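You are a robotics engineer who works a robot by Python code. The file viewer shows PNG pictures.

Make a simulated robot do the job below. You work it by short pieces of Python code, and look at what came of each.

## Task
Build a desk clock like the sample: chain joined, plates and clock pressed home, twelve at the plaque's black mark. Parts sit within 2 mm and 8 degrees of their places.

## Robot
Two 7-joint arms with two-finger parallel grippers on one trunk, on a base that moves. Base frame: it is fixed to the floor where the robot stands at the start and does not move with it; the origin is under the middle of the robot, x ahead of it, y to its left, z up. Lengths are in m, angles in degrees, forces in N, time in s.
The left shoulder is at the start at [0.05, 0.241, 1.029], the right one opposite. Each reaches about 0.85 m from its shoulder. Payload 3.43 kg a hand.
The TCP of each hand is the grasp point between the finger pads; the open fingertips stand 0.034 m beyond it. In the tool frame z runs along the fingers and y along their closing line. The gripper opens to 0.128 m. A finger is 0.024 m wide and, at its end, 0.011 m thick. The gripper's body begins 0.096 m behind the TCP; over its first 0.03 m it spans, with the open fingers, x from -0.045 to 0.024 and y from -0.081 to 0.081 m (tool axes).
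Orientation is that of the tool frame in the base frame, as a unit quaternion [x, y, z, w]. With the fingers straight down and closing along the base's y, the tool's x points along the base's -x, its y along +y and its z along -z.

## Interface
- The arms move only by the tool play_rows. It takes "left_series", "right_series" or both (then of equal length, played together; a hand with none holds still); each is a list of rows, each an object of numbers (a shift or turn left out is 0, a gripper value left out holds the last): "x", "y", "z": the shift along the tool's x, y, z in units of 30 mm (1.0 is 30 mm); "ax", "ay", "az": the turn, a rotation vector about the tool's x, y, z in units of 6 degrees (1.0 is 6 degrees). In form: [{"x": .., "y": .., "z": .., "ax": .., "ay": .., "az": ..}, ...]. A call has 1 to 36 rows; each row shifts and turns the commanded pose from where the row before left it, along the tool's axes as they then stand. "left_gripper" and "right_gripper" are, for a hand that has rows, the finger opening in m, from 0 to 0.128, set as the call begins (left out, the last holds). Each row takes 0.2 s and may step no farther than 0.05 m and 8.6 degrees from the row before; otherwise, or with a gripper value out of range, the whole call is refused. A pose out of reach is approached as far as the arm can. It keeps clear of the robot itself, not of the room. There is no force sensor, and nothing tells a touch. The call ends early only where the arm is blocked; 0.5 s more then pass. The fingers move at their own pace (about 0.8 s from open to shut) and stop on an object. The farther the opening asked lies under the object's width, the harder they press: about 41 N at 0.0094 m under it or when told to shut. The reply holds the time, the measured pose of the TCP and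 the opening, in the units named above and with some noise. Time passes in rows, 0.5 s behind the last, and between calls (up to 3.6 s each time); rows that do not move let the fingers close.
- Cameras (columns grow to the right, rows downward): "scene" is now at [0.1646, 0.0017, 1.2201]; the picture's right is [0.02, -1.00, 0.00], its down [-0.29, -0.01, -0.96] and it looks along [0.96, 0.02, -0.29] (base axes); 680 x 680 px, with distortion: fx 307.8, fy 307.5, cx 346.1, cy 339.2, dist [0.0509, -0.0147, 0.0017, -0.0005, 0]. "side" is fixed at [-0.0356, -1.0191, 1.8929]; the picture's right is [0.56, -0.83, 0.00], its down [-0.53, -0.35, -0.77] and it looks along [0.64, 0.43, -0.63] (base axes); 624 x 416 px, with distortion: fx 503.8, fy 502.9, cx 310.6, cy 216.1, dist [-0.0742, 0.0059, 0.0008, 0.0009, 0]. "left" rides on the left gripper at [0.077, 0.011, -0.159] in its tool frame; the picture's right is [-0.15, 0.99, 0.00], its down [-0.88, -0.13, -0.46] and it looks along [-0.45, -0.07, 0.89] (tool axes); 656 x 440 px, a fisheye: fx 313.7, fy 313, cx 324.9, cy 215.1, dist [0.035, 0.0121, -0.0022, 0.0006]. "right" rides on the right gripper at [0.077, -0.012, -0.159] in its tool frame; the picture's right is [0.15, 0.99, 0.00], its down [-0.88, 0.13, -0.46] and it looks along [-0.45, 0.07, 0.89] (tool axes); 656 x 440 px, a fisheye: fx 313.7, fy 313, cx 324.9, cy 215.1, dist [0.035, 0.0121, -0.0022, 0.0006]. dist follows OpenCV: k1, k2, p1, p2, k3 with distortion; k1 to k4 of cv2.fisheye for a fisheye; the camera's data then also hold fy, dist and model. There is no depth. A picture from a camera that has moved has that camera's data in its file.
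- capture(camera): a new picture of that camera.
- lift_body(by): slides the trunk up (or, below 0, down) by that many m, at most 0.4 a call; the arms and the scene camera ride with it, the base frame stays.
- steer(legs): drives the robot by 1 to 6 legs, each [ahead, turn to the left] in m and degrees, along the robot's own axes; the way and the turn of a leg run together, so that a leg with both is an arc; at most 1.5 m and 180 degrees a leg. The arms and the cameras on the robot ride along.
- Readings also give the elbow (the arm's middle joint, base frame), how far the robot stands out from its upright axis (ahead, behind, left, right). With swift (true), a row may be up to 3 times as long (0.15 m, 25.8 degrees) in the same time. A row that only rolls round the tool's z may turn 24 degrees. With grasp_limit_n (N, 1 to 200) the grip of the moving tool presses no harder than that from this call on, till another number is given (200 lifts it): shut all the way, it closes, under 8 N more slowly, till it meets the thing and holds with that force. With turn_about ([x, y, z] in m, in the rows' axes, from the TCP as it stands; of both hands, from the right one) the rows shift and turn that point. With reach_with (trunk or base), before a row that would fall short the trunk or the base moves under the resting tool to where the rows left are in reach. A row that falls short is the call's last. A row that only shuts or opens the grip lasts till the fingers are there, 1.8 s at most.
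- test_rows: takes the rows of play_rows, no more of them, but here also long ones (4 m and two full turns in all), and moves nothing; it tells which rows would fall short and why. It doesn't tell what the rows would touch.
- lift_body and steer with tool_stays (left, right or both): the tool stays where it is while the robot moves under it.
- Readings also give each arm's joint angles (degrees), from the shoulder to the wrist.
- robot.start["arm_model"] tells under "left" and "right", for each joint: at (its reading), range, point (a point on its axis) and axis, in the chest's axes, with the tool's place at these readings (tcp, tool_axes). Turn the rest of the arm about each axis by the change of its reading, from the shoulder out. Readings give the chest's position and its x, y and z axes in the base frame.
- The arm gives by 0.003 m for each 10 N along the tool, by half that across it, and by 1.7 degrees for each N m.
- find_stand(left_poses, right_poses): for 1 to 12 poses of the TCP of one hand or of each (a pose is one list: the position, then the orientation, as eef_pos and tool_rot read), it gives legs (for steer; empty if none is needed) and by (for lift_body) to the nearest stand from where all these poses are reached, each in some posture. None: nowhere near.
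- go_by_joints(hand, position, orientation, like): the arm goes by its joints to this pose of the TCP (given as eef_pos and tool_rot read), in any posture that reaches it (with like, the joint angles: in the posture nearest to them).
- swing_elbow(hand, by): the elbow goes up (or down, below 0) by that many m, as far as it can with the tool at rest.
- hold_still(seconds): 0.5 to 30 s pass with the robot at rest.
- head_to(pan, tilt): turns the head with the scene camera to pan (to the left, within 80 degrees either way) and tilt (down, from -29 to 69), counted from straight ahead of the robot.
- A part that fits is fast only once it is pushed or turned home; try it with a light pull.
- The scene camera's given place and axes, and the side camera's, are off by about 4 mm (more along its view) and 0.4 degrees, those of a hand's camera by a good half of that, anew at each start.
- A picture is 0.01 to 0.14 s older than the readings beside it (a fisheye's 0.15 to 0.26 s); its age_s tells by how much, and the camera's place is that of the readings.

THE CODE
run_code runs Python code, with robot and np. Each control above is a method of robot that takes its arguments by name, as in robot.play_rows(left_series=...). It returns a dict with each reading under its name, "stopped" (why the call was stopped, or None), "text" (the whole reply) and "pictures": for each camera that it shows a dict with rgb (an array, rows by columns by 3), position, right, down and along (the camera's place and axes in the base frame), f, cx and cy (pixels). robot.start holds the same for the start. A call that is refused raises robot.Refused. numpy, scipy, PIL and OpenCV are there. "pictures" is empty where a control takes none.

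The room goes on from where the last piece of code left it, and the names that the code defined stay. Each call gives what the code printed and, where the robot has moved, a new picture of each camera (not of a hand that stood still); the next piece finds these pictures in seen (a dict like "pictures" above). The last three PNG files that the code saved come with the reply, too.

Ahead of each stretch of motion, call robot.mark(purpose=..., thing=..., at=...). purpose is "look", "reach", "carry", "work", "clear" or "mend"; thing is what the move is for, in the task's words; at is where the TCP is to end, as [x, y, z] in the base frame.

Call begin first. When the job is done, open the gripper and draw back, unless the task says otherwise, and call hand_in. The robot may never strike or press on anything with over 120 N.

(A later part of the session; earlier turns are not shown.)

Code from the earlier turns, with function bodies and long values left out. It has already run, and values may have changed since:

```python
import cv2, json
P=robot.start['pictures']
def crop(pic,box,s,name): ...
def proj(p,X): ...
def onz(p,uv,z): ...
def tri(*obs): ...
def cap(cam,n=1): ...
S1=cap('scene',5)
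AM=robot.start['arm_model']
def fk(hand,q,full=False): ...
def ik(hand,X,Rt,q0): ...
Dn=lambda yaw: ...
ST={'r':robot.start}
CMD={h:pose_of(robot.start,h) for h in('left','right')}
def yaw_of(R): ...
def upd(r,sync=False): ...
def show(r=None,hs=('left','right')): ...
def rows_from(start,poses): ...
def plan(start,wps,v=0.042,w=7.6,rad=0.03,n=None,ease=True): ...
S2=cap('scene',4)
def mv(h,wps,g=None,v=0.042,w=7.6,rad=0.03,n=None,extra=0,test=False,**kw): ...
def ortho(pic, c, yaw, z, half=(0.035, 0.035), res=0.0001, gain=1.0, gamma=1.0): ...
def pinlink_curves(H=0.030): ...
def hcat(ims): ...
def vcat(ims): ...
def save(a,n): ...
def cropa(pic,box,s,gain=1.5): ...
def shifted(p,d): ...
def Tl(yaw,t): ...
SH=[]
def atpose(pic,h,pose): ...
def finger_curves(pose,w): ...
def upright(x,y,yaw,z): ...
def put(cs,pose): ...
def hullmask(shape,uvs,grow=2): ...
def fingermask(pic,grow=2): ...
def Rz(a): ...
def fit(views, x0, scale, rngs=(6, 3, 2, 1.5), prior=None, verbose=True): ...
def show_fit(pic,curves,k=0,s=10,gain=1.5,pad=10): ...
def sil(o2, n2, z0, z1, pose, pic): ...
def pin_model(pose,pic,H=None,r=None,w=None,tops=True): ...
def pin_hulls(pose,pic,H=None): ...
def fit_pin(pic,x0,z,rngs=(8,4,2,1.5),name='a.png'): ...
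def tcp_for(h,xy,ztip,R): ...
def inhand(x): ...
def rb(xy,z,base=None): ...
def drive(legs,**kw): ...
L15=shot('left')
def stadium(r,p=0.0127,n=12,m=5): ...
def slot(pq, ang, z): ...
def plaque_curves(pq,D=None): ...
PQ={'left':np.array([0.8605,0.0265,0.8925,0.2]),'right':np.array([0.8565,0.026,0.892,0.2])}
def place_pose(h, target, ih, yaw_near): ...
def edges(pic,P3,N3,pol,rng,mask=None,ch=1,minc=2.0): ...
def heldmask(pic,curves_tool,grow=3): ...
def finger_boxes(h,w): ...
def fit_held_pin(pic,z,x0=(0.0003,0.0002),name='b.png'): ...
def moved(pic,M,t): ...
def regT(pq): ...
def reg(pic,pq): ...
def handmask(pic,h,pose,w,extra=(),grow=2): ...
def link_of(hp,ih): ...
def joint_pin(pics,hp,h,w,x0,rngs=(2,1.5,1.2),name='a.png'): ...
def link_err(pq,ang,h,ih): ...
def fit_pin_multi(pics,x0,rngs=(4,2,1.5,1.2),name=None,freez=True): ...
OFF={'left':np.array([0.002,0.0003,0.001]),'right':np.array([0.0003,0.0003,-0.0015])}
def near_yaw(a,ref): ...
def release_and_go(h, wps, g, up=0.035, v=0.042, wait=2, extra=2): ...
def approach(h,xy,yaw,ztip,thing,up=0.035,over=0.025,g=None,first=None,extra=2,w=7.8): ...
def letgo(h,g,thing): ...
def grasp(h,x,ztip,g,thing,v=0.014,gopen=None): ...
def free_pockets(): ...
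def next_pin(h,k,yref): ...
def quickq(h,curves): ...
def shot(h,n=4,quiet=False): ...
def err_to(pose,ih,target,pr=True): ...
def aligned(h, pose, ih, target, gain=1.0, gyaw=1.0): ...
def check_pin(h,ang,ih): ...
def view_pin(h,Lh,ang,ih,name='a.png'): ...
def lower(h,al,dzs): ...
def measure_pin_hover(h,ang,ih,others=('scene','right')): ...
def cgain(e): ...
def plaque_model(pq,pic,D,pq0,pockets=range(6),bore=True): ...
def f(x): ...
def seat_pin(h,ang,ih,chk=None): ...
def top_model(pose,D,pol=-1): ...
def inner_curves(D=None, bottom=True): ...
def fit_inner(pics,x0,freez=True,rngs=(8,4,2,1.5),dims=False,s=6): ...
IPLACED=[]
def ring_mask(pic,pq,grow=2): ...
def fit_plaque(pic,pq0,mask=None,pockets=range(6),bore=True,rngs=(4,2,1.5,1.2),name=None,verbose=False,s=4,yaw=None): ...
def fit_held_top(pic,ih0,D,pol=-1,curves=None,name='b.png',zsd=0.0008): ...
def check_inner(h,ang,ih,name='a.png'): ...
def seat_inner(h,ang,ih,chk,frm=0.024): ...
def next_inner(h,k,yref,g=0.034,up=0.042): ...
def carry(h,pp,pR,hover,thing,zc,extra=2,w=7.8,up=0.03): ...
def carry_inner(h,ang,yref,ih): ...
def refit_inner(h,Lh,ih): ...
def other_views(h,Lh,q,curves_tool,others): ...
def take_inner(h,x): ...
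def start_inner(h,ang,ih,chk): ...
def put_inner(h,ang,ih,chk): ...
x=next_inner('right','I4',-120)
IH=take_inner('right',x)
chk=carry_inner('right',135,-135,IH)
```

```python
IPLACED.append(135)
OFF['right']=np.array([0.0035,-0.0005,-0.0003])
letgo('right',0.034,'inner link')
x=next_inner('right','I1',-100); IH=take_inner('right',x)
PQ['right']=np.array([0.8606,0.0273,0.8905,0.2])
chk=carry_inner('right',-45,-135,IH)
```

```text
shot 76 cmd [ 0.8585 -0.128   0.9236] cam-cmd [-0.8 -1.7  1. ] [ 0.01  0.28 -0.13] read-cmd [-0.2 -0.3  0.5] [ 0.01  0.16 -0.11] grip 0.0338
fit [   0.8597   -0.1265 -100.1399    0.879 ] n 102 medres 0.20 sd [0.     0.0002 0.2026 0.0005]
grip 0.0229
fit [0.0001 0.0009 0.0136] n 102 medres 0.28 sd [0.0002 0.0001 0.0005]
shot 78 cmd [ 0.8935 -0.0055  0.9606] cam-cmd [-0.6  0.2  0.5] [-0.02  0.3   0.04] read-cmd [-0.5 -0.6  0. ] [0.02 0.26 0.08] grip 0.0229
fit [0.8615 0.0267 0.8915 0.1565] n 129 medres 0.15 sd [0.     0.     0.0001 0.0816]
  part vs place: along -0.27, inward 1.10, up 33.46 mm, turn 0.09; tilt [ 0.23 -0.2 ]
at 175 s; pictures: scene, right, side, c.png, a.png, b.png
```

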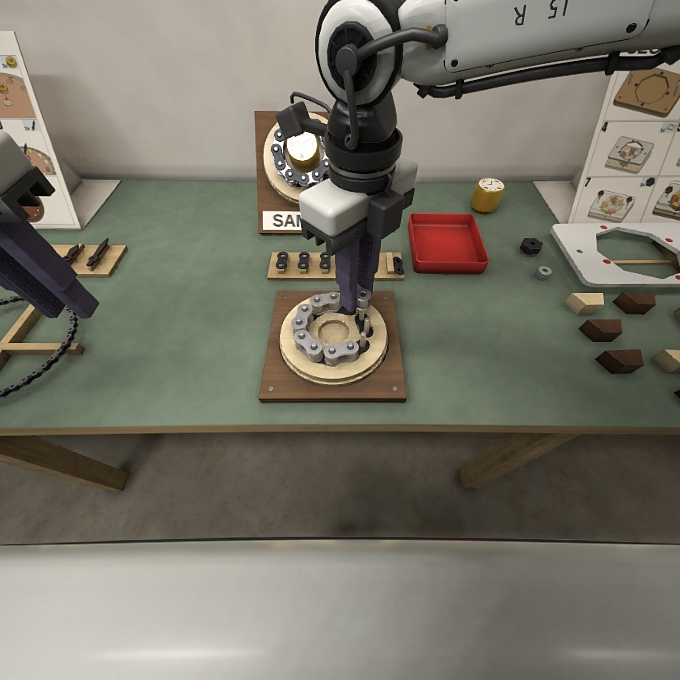

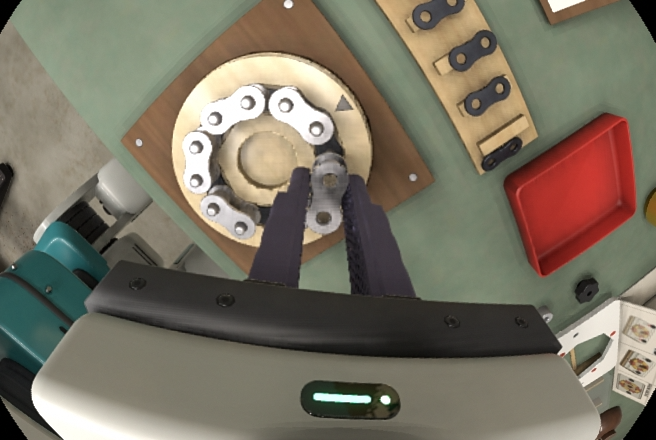

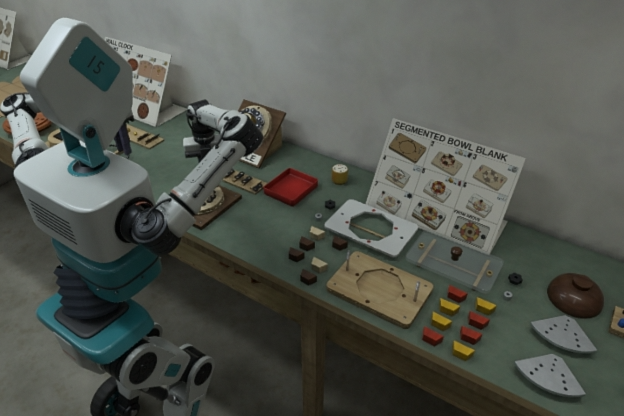

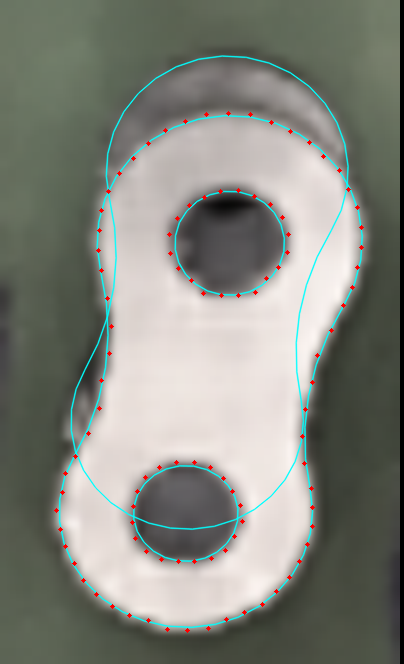

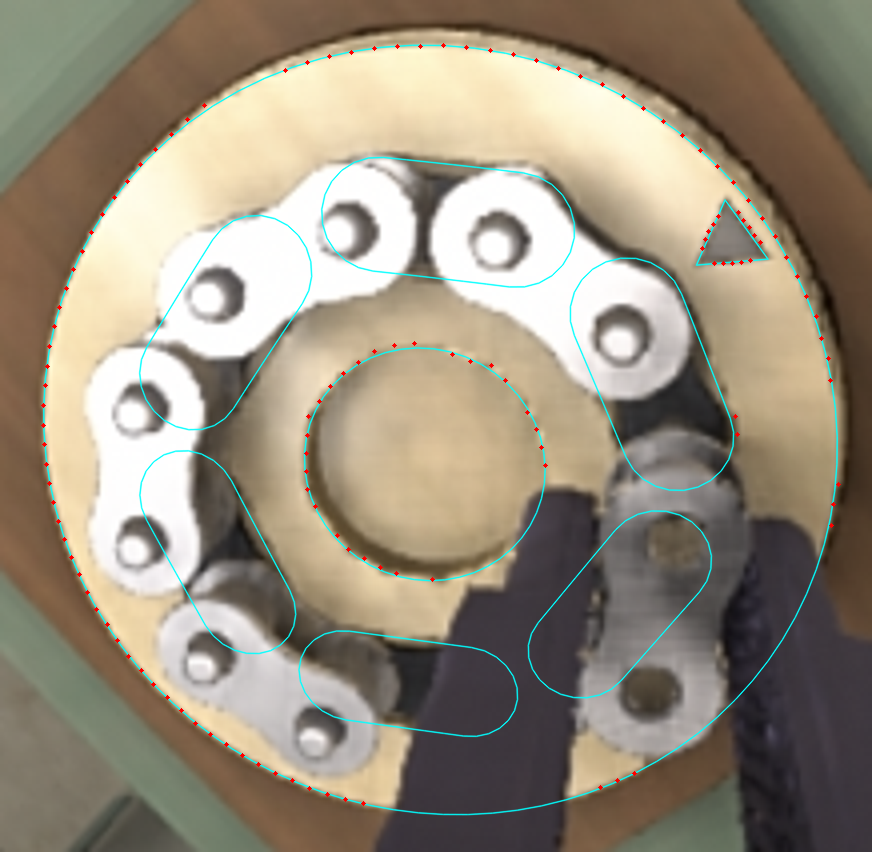

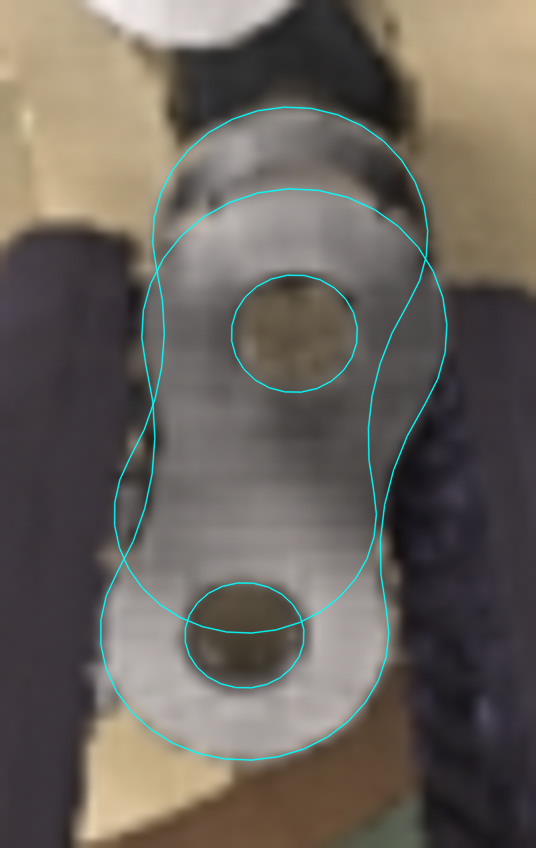

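```python
c3=put_inner('right',-45,IH,chk)
```

```text
part vs place: along -0.27, inward 1.10, up 33.46 mm, turn 0.09; tilt [ 0.23 -0.2 ]
shot 79 cmd [ 0.8943 -0.0059  0.9491] cam-cmd [-0.6 -0.1  0.4] [-0.03  0.23 -0.35] read-cmd [ 0.3 -0.3 -0.7] [-0.15  0.06 -0.19] grip 0.0229
fit [0.8609 0.0271 0.8903 0.1365] n 129 medres 0.14 sd [0.     0.     0.0001 0.0687]
  part vs place: along 0.14, inward -0.50, up 23.25 mm, turn -0.38; tilt [ 0.19 -0.14]
shot 80 cmd [ 0.8941 -0.0058  0.9253] cam-cmd [-0.1  0.4  0.1] [ 0.09  0.25 -0.04] read-cmd [0.6 0.4 1.6] [-0.04  0.11 -0.02] grip 0.0229
fit [0.8604 0.0263 0.8897 0.1945] n 122 medres 0.18 sd [0.     0.0001 0.0001 0.0977]
  part vs place: along 0.96, inward -0.07, up -0.02 mm, turn 0.07; tilt [ 0.11 -0.24]
at 178 s; pictures: scene, right, side, a.png, c.png
```

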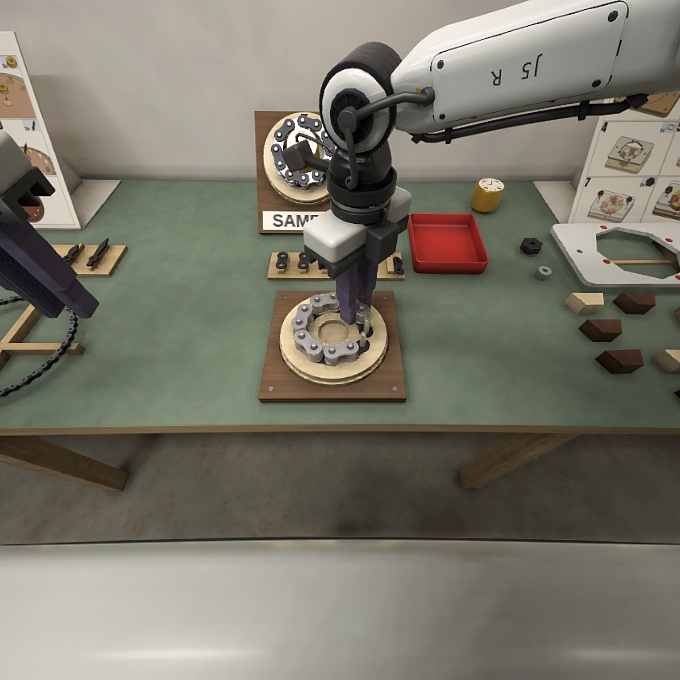

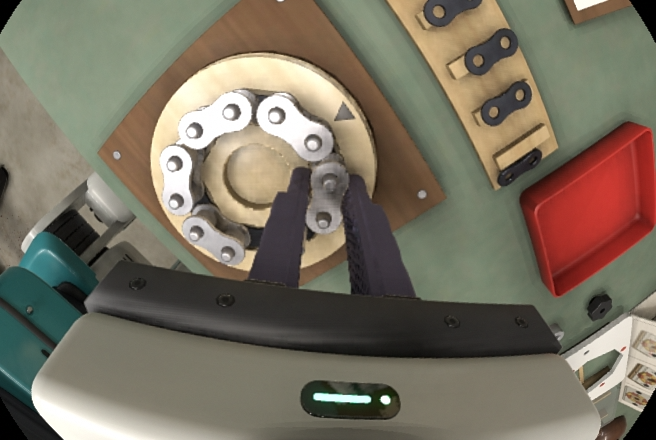

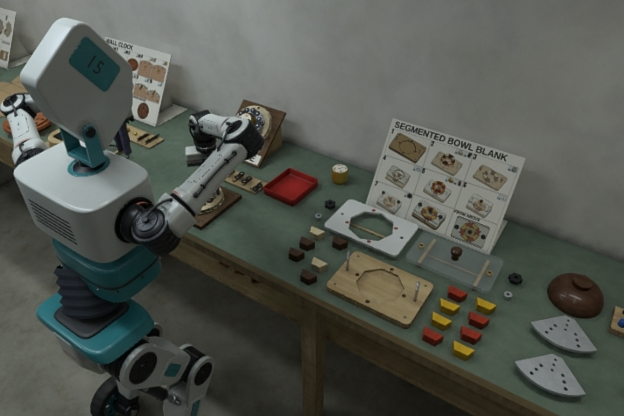

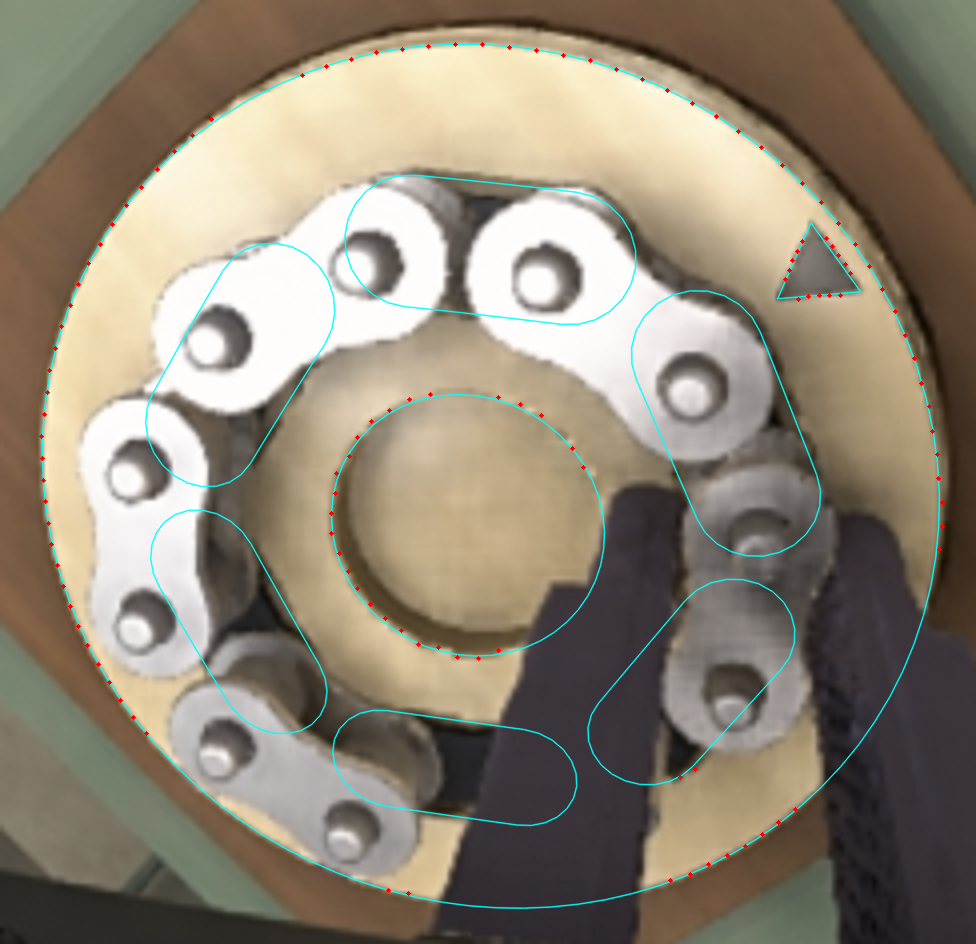

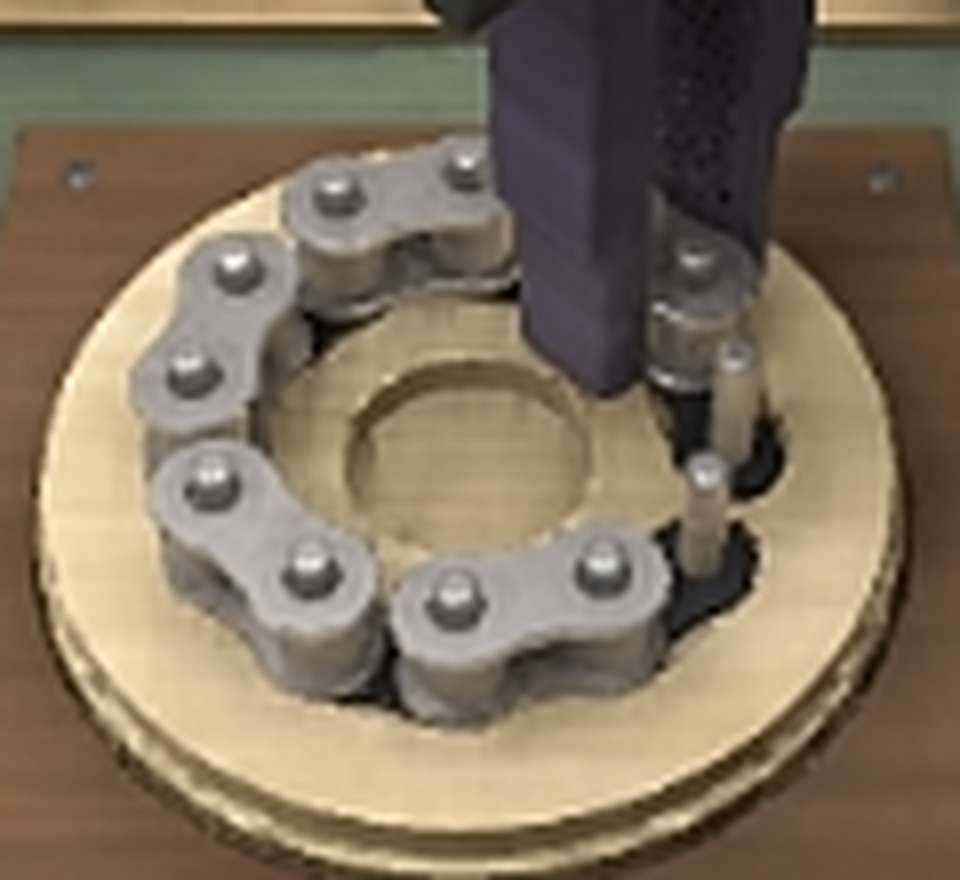

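```python
IPLACED.append(-45)
Xh=np.array([1.245,1.085,0.872]); ims=[]
for nm,p in [('L0',P['left']),('R0',P['right']),('L15',L15),('S0',S1),('S2',S2)]+[(str(i),SH[i]) for i in(42,45,63,48,50,56)]:
    u=proj(p,Xh); print(nm,u)
    if 0<u[0]<p['rgb'].shape[1] and 0<u[1]<p['rgb'].shape[0]:
        im=cropa(p,(int(u[0]-25),int(u[1]-25),int(u[0]+25),int(u[1]+25)),7,1.2); cv2.circle(im,(175,175),20,(0,255,255),1); ims.append(im)
save(vcat([hcat(ims[:4]),hcat(ims[4:8])]) if len(ims)>4 else hcat(ims),'a.png')
```

```text
L0 [621.6074 357.4697]
R0 [578.0098 406.4641]
L15 [589.2771 378.217 ]
S0 [ 52.8466 344.344 ]
S2 [ 60.2068 369.9537]
42 [670.8556 299.614 ]
45 [670.8401 299.6967]
63 [670.8958 299.6744]
48 [ 844.4204 -119.9184]
50 [734.831  288.0454]
56 [733.9727 289.5543]
at 178 s; pictures: a.png
```

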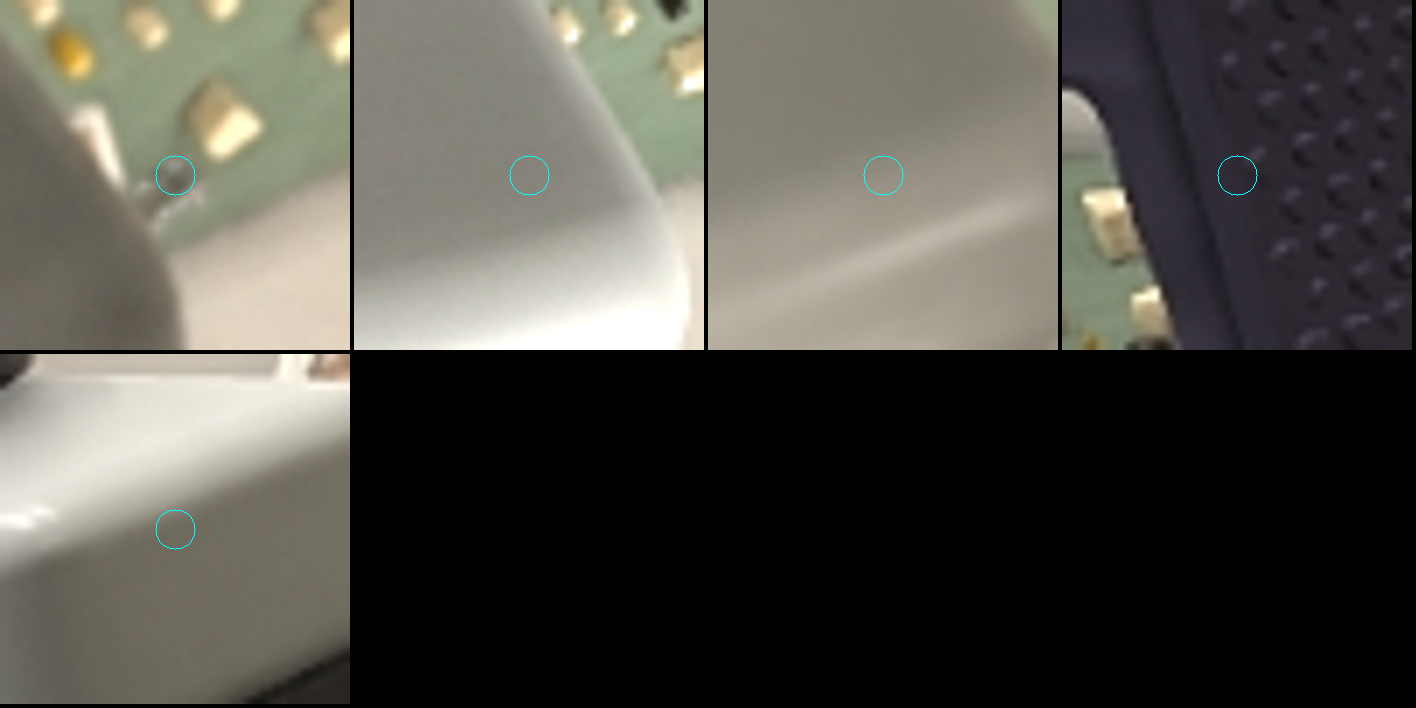

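```python
letgo('right',0.034,'inner link')
p0,R0=CMD['right']
robot.mark(purpose='reach',thing='stray inner link',at=[1.245,1.075,0.895])
mv('right',[(p0+[0,0,0.045],R0),(rb((0.40,-0.14),1.06),Dn(-150))],rad=0.02)
r=upd(robot.head_to(pan=-62,tilt=36))
r=drive([[0,88.0-ST['r']['robot x, y, heading'][2]],[1.0,0]])
```

```text
t 191.2 stopped None base [0.5006, 0.9988, 86.6] chest [0.5001, 0.9992, 1.1277] out [0.485, 0.28, 0.583, 0.468]
left [0.2127 1.3974 1.017 ] yaw 86.76 err mm [ 3.3 -0.3 -3. ] deg [-0.16  0.17  0.46] grip 0.0243 [109.7, 67.5, -88.9, 115.2, 105.4, -104.3, 49.8]
right [0.6641 1.39   1.0596] yaw -63.76 err mm [ 0.   0.2 -0.4] deg [-0.32 -0.07 -0.06] grip 0.0342 [132.5, 34.5, -110.9, 105.4, -55.5, 86.8, 33.7]
at 191 s; pictures: scene, right, left, side
```

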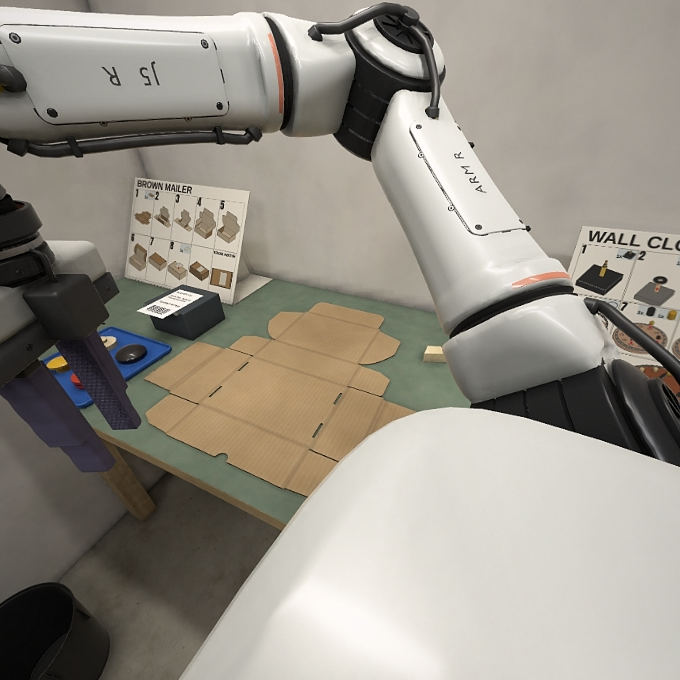

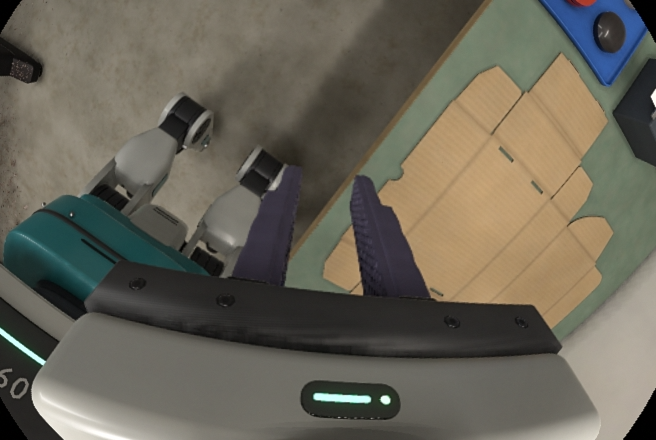

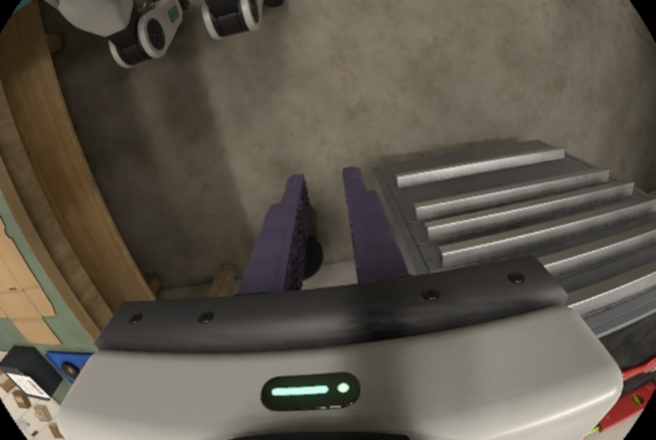

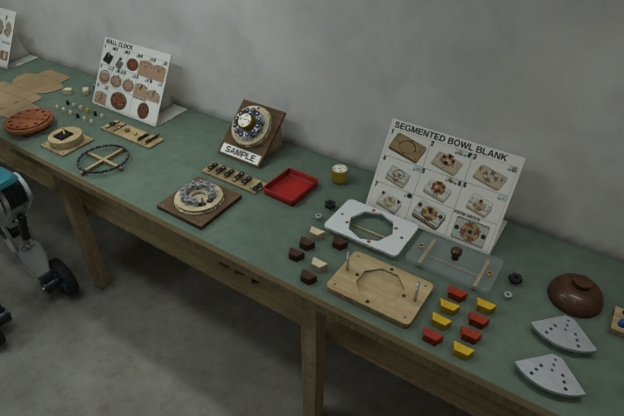

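```python
import inspect
S=cap('scene',3); Sd=cap('side',3); Rr=shot('right'); 
save(S['rgb'],'a.png'); save(Sd['rgb'],'b.png'); save(Rr['rgb'],'c.png')
show()
for p in (S,Sd,Rr): print(proj(p,np.array([1.245,1.075,0.87])))
```

```text
shot 81 cmd [0.6641 1.3898 1.06  ] cam-cmd [ 2.2 -1.3  0.9] [-0.41  0.24 -0.06] read-cmd [ 0.   0.2 -0.4] [-0.32 -0.07 -0.06] grip 0.0342
t 191.2 stopped None base [0.5006, 0.9988, 86.6] chest [0.5001, 0.9992, 1.1277] out [0.485, 0.28, 0.583, 0.468]
left [0.2127 1.3974 1.017 ] yaw 86.76 err mm [ 3.3 -0.3 -3. ] deg [-0.16  0.17  0.46] grip 0.0243 [109.7, 67.5, -88.9, 115.2, 105.4, -104.3, 49.8]
right [0.6641 1.39   1.0596] yaw -63.76 err mm [ 0.   0.2 -0.4] deg [-0.32 -0.07 -0.06] grip 0.0342 [132.5, 34.5, -110.9, 105.4, -55.5, 86.8, 33.7]
[476.3956 336.3438]
[97.6496 86.8214]
[453.5263 401.3212]
at 191 s; pictures: a.png, b.png, c.png
```

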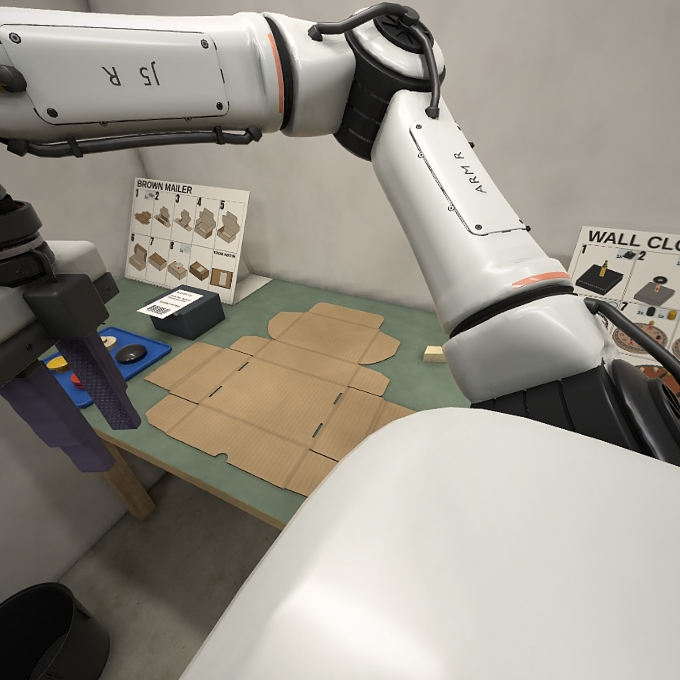

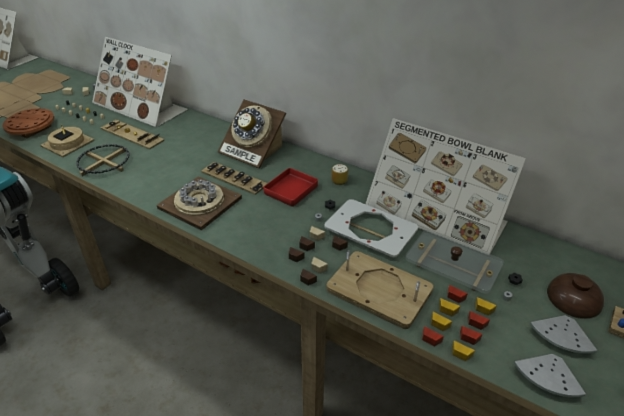

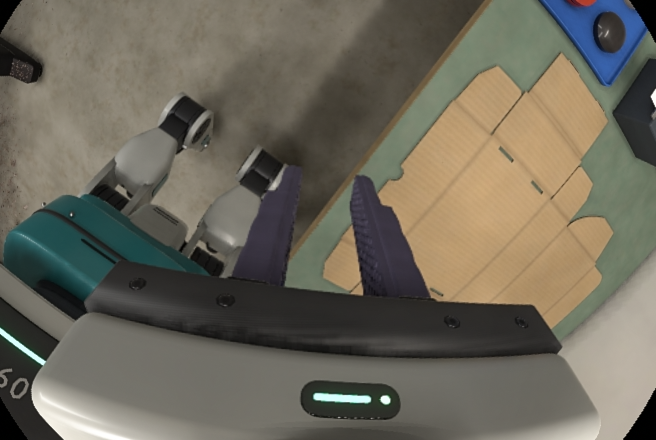

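```python
Sd=cap('side',8)
crop(Sd,(40,30,190,130),8,'a.png')
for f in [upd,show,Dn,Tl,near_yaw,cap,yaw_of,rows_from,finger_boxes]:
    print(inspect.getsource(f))
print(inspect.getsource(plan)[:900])
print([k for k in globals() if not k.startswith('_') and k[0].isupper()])
print(AM['right']['range'])
```

```text
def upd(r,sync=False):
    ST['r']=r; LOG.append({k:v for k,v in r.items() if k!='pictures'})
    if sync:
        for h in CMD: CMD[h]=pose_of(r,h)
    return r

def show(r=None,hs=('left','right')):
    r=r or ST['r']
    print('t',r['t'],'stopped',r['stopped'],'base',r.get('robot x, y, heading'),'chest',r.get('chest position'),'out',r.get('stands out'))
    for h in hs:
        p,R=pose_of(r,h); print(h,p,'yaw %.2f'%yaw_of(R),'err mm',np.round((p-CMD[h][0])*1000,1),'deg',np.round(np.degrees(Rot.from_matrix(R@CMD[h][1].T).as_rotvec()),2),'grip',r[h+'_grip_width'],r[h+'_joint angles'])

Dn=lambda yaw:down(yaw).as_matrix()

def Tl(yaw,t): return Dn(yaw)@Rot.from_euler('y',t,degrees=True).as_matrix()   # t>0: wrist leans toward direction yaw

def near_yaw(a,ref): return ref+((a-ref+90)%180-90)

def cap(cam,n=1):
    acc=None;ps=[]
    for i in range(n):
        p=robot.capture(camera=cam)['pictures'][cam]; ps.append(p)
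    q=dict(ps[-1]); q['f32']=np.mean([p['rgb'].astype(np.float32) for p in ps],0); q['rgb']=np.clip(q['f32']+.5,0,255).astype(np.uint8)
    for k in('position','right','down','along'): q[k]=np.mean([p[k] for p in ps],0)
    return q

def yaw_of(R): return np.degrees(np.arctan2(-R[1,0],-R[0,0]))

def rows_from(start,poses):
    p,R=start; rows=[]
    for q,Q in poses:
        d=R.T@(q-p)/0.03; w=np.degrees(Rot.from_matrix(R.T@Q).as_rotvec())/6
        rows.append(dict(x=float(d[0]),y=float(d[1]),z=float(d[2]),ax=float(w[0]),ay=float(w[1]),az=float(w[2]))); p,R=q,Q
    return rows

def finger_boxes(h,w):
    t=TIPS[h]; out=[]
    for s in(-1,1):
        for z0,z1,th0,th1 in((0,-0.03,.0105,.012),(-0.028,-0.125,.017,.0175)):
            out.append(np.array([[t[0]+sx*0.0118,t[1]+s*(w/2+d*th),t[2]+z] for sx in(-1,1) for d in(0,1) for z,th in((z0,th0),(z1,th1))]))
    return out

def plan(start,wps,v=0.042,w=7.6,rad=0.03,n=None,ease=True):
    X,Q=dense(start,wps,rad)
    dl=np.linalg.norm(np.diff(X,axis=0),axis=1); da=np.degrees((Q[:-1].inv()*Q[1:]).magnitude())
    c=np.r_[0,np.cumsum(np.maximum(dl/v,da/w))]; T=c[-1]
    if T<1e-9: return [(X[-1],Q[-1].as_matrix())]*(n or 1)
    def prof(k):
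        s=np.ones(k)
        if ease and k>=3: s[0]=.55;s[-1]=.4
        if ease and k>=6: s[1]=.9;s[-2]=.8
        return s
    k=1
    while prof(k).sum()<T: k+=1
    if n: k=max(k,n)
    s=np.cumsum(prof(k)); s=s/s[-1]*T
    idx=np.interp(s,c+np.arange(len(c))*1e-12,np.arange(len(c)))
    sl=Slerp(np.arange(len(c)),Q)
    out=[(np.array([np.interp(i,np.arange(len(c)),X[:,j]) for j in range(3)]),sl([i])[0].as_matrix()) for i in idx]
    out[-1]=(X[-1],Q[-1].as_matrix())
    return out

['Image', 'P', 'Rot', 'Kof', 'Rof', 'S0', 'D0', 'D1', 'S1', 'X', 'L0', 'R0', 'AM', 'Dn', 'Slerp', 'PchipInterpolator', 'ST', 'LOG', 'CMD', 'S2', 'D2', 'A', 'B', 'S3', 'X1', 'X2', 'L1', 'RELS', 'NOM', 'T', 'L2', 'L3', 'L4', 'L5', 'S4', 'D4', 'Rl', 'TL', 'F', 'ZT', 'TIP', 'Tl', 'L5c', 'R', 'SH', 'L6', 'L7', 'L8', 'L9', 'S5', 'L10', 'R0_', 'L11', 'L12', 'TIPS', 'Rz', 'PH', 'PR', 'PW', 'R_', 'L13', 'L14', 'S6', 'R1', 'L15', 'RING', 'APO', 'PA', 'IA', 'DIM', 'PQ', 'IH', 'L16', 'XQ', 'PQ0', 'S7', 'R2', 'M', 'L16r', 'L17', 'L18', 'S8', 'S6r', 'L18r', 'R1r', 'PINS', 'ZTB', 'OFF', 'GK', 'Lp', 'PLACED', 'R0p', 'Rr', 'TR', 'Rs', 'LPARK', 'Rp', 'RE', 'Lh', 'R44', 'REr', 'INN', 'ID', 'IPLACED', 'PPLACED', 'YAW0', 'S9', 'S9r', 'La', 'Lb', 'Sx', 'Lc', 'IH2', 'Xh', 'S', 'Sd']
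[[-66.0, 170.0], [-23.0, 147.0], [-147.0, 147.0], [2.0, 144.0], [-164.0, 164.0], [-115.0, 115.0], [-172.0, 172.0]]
at 191 s; pictures: a.png
```

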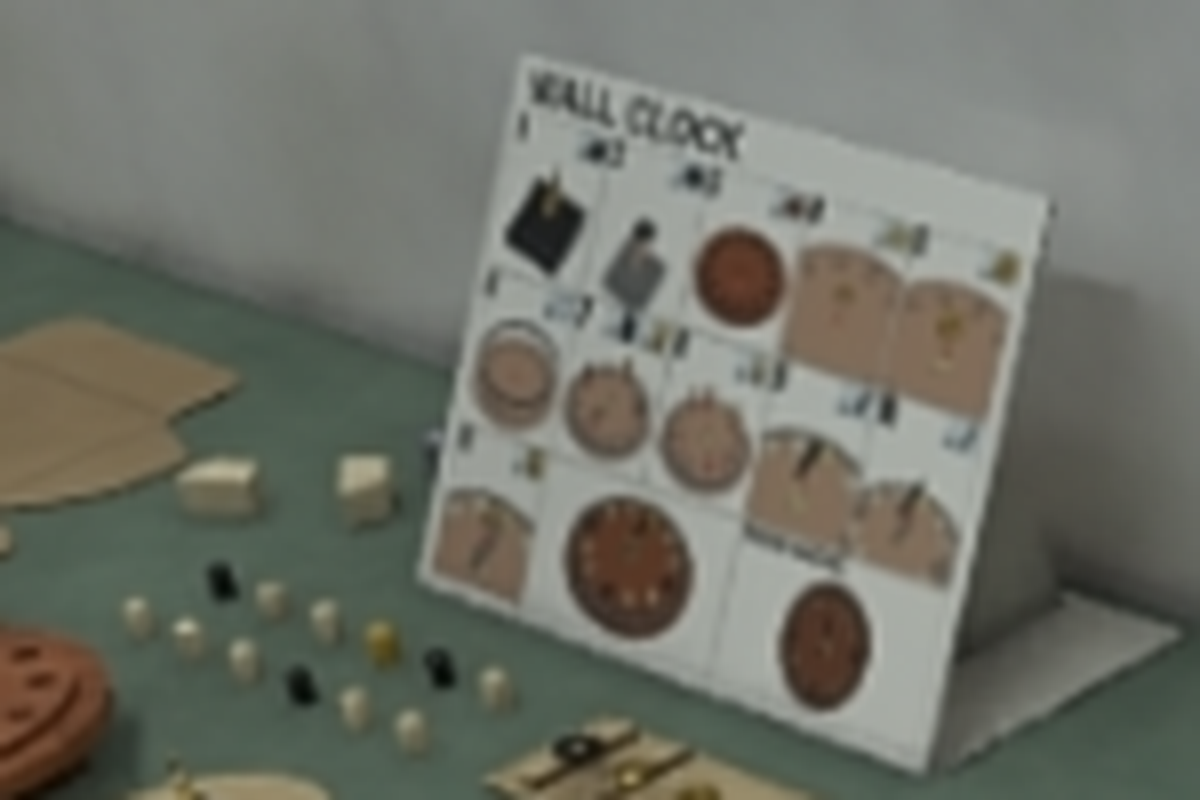

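```python
h='right'; r=ST['r']; print(r['right_elbow'], r['chest axes'])
tgt=np.array([1.20,1.10,0.985]); R=Dn(-90)
p_=plan(CMD[h],[(tgt,R)])
mv(h,[(tgt,R)],test=True)
mv(h,[(tgt,R),(np.array([1.245,1.075,0.895]),R)],test=True)
q=np.array(r['right_joint angles'])
C=np.array(r['chest position']); A_=np.array(r['chest axes'])
print(A_)
for p,Rr_ in p_+[(np.array([1.245,1.075,0.895]),R)]:
    q,e=ik(h,A_@(p-C),A_@Rr_,q); X,Rt,pts,axs=fk(h,q,True)
    print(np.round(p,3),np.round(q),round(e,2),'elbow',np.round(A_.T@pts[3]+C,3),'wrist',np.round(A_.T@pts[5]+C,3))
```

```text
[0.917, 1.2266, 1.3006] [[0.0593, 0.9982, -0.0006], [-0.9982, 0.0593, 0.0], [0.0, 0.0006, 1.0]]
16 rows: every row is in reach
19 rows: every row is in reach
[[ 0.0593  0.9982 -0.0006]
 [-0.9982  0.0593  0.    ]
 [ 0.      0.0006  1.    ]]
[0.684 1.379 1.057] [ 134.   39. -112.  109.  -56.   87.   34.] 0.0 elbow [0.934 1.212 1.297] wrist [0.684 1.379 1.293]
[0.717 1.361 1.053] [ 136.   46. -113.  114.  -58.   88.   34.] 0.0 elbow [0.963 1.188 1.286] wrist [0.717 1.361 1.289]
[0.754 1.341 1.047] [ 138.   54. -115.  119.  -59.   91.   34.] 0.0 elbow [0.992 1.159 1.268] wrist [0.754 1.341 1.283]
[0.79  1.322 1.042] [ 140.   63. -116.  123.  -62.   95.   33.] 0.0 elbow [1.017 1.127 1.244] wrist [0.79  1.322 1.278]
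[0.827 1.302 1.037] [ 142.   72. -117.  125.  -64.  100.   31.] 0.0 elbow [1.036 1.095 1.213] wrist [0.827 1.302 1.273]
[0.863 1.282 1.032] [ 144.   81. -117.  127.  -67.  106.   28.] 0.0 elbow [1.049 1.064 1.177] wrist [0.863 1.282 1.268]
[0.9   1.262 1.027] [ 146.   89. -116.  127.  -71.  113.   23.] 0.0 elbow [1.054 1.035 1.14 ] wrist [0.9   1.262 1.263]
[0.937 1.242 1.022] [109.  97. -79. 126. -73. 115.  17.] 0.0 elbow [1.052 0.998 1.126] wrist [0.936 1.242 1.258]
[0.973 1.223 1.017] [102. 104. -74. 124. -76. 115.   9.] 0.0 elbow [1.046 0.962 1.121] wrist [0.973 1.223 1.253]
[1.01  1.203 1.012] [101. 109. -73. 121. -79. 115.   1.] 0.0 elbow [1.037 0.933 1.117] wrist [1.01  1.203 1.248]
[1.046 1.183 1.007] [101. 114. -74. 116. -82. 115.  -7.] 0.0 elbow [1.029 0.912 1.114] wrist [1.046 1.183 1.242]
[1.083 1.163 1.001] [100. 117. -75. 111. -85. 114. -14.] 0.0 elbow [1.022 0.897 1.112] wrist [1.083 1.163 1.237]
[1.12  1.144 0.996] [ 99. 119. -75. 105. -89. 114. -22.] 0.0 elbow [1.017 0.888 1.111] wrist [1.119 1.144 1.232]
[1.156 1.124 0.991] [ 99. 119. -75.  97. -92. 113. -29.] 0.0 elbow [1.015 0.884 1.113] wrist [1.156 1.124 1.227]
[1.185 1.108 0.987] [ 98. 119. -75.  91. -94. 111. -34.] 0.0 elbow [1.016 0.885 1.115] wrist [1.185 1.108 1.223]
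[1.2   1.1   0.985] [ 97. 119. -75.  87. -95. 111. -37.] 0.0 elbow [1.016 0.886 1.116] wrist [1.2   1.1   1.221]
[1.245 1.075 0.895] [100. 120. -92.  77. -96.  96. -47.] 0.0 elbow [1.014 0.884 1.104] wrist [1.245 1.075 1.131]
at 191 s; pictures: scene, side
```

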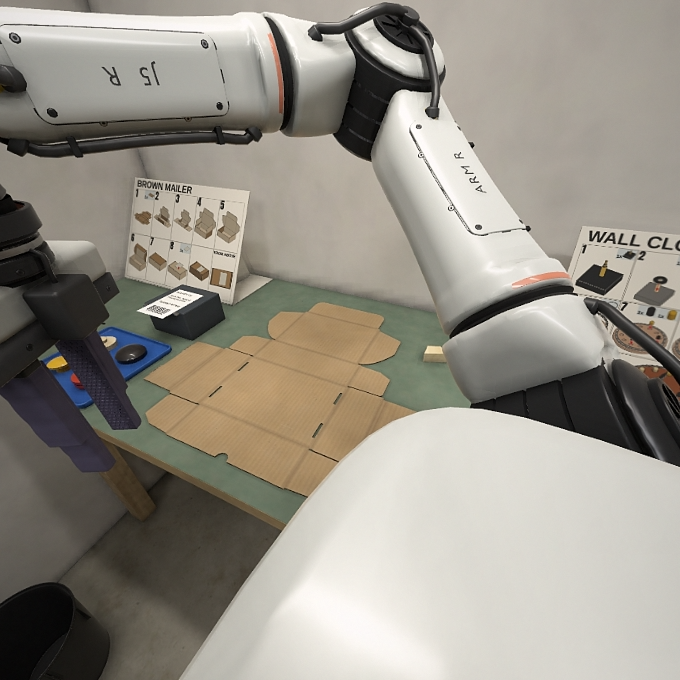

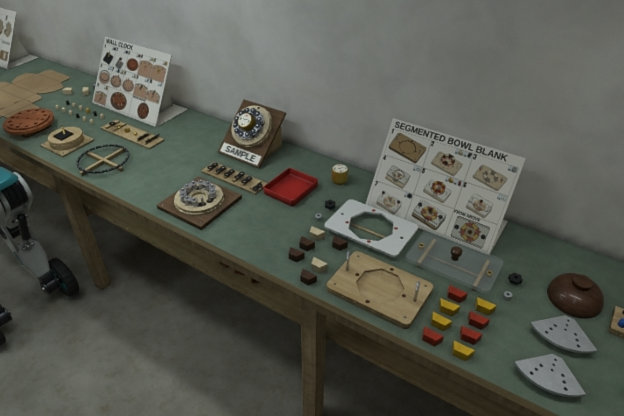

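```python
print(tri((S,np.array([582.,226])),(Sd,np.array([104.8,36.4]))))
print('card bottom-left',onz(Sd,np.array([40+418/8-.5,30+580/8-.5]),0.859),'bottom right',onz(Sd,np.array([40+925/8-.5,30+775/8-.5]),0.859))
print('link',onz(Sd,np.array([40+435/8-.5,30+436/8-.5]),0.881))
print('block',tri((S,np.array([434.,349])),(Sd,np.array([40+215/8-.5,30+468/8-.5]))))
crop(S,(400,180,680,400),4,'a.png')
print('wall foot',[onz(S,np.array(u,float),0.859) for u in [(275,280),(350,297),(430,312)]])
```

```text
(array([1.277 , 0.9646, 1.1247]), [array([ 0.24, -1.45]), array([0.07, 0.56])])
card bottom-left [1.1389 0.9837 0.859 ] bottom right [1.1416 0.5578 0.859 ]
link [1.2417 1.0955 0.881 ]
block (array([1.1285, 1.1515, 0.8911]), [array([ 0.08, -0.37]), array([-0.04,  0.16])])
wall foot [array([1.3208, 1.6927, 0.859 ]), array([1.3174, 1.4282, 0.859 ]), array([1.3293, 1.1982, 0.859 ])]
at 191 s; pictures: a.png
```

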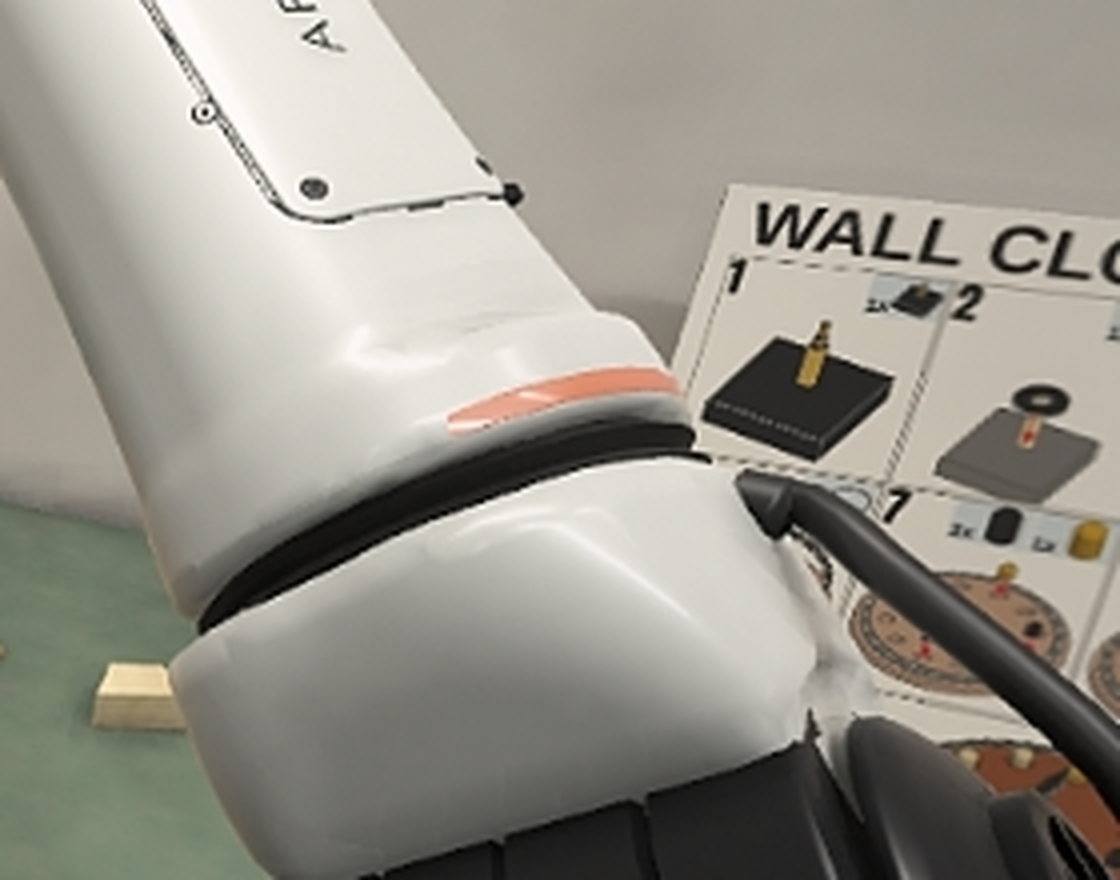

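```python
h='right'; tgt=np.array([1.205,1.10,0.975]); R=Dn(-90)
robot.mark(purpose='reach',thing='inner link',at=[1.245,1.08,0.895])
r=mv(h,[(tgt,R)],extra=3,g=0.034); show(); print(r['right_elbow'])
Lp=shot(h); crop(Lp,(0,0,656,440),2,'a.png')
```

```text
t 196.4 stopped None base [0.5006, 0.9986, 86.6] chest [0.5021, 0.9994, 1.1282] out [0.429, 0.28, 0.583, 0.765]
left [0.2138 1.3963 1.0182] yaw 86.76 err mm [ 4.4 -1.4 -1.8] deg [-0.16  0.17  0.46] grip 0.0243 [109.5, 67.5, -88.7, 115.3, 105.3, -104.3, 49.8]
right [1.2069 1.0969 0.9763] yaw -89.84 err mm [ 1.9 -3.1  1.3] deg [-0.32  0.16  0.16] grip 0.0342 [72.4, 122.6, -70.2, 85.8, -81.2, 95.8, -38.4]
[1.007, 0.8773, 1.1812]
shot 82 cmd [1.205 1.1   0.975] cam-cmd [ 1.7 -3.3  1.1] [-0.29  0.21  0.12] read-cmd [ 1.9 -3.1  1.3] [-0.32  0.16  0.16] grip 0.0342
at 196 s; pictures: scene, right, side, a.png
```

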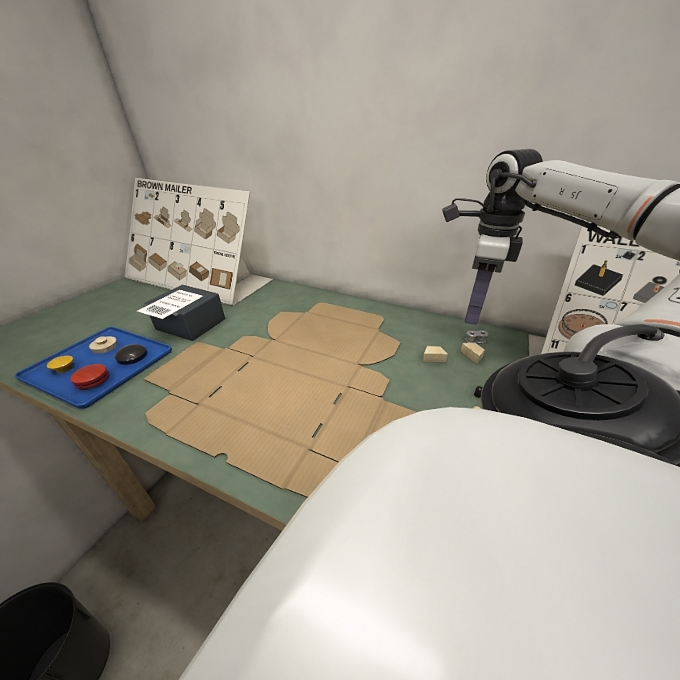

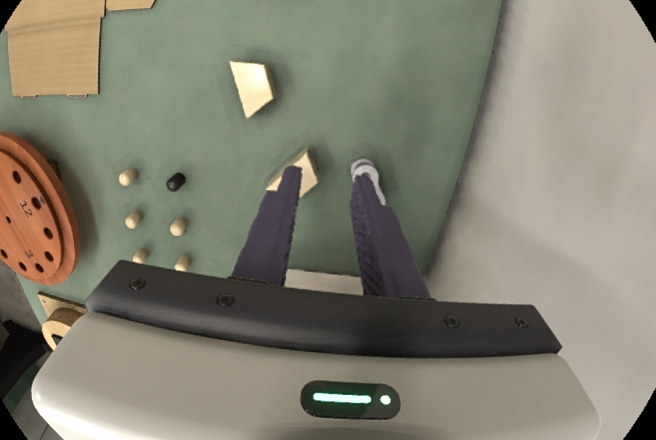

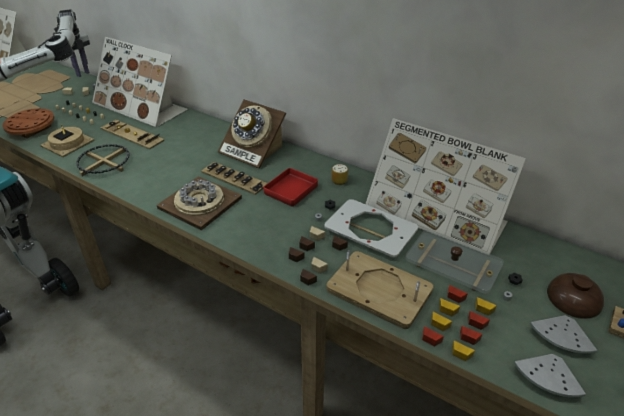

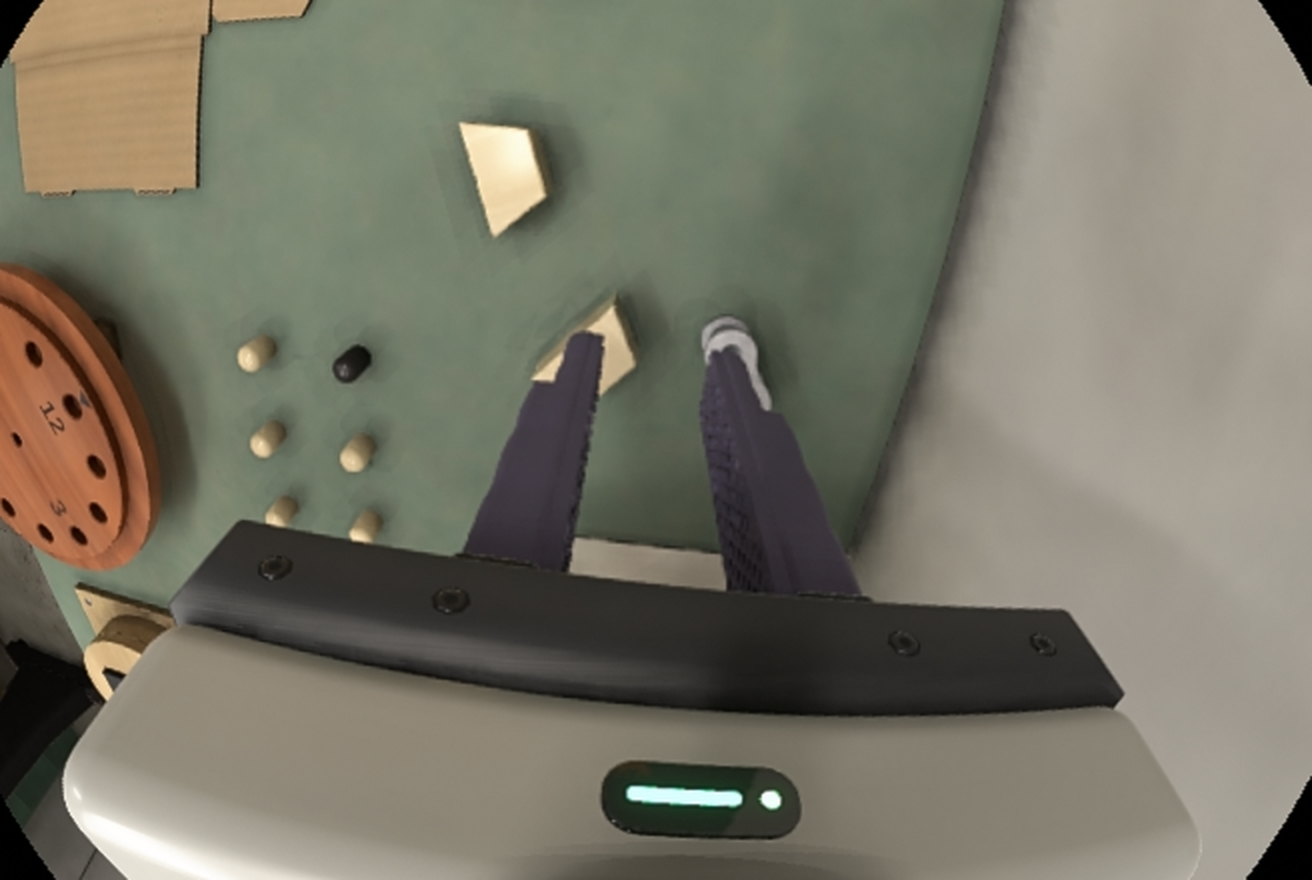

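```python
S=cap('scene',6)
crop(S,(440,300,520,380),12,'a.png'); crop(Lp,(330,140,410,220),12,'b.png')
print('wall foot',np.round([onz(Lp,np.array(u,float)/2,0.859) for u in [(1002,10),(975,150),(940,300),(900,420),(858,535)]],4))
print('top near end',onz(Lp,np.array([729,328])/2-.25,0.881))
save(ortho(Lp,(1.23,1.08),0,0.881,half=(0.11,0.08),res=0.00025),'c.png')
```

```text
wall foot [[1.3369 1.2673 0.859 ]
 [1.3385 1.2004 0.859 ]
 [1.3413 1.1274 0.859 ]
 [1.3406 1.0621 0.859 ]
 [1.341  0.9885 0.859 ]]
top near end [1.2385 1.1018 0.881 ]
at 196 s; pictures: a.png, b.png, c.png
```

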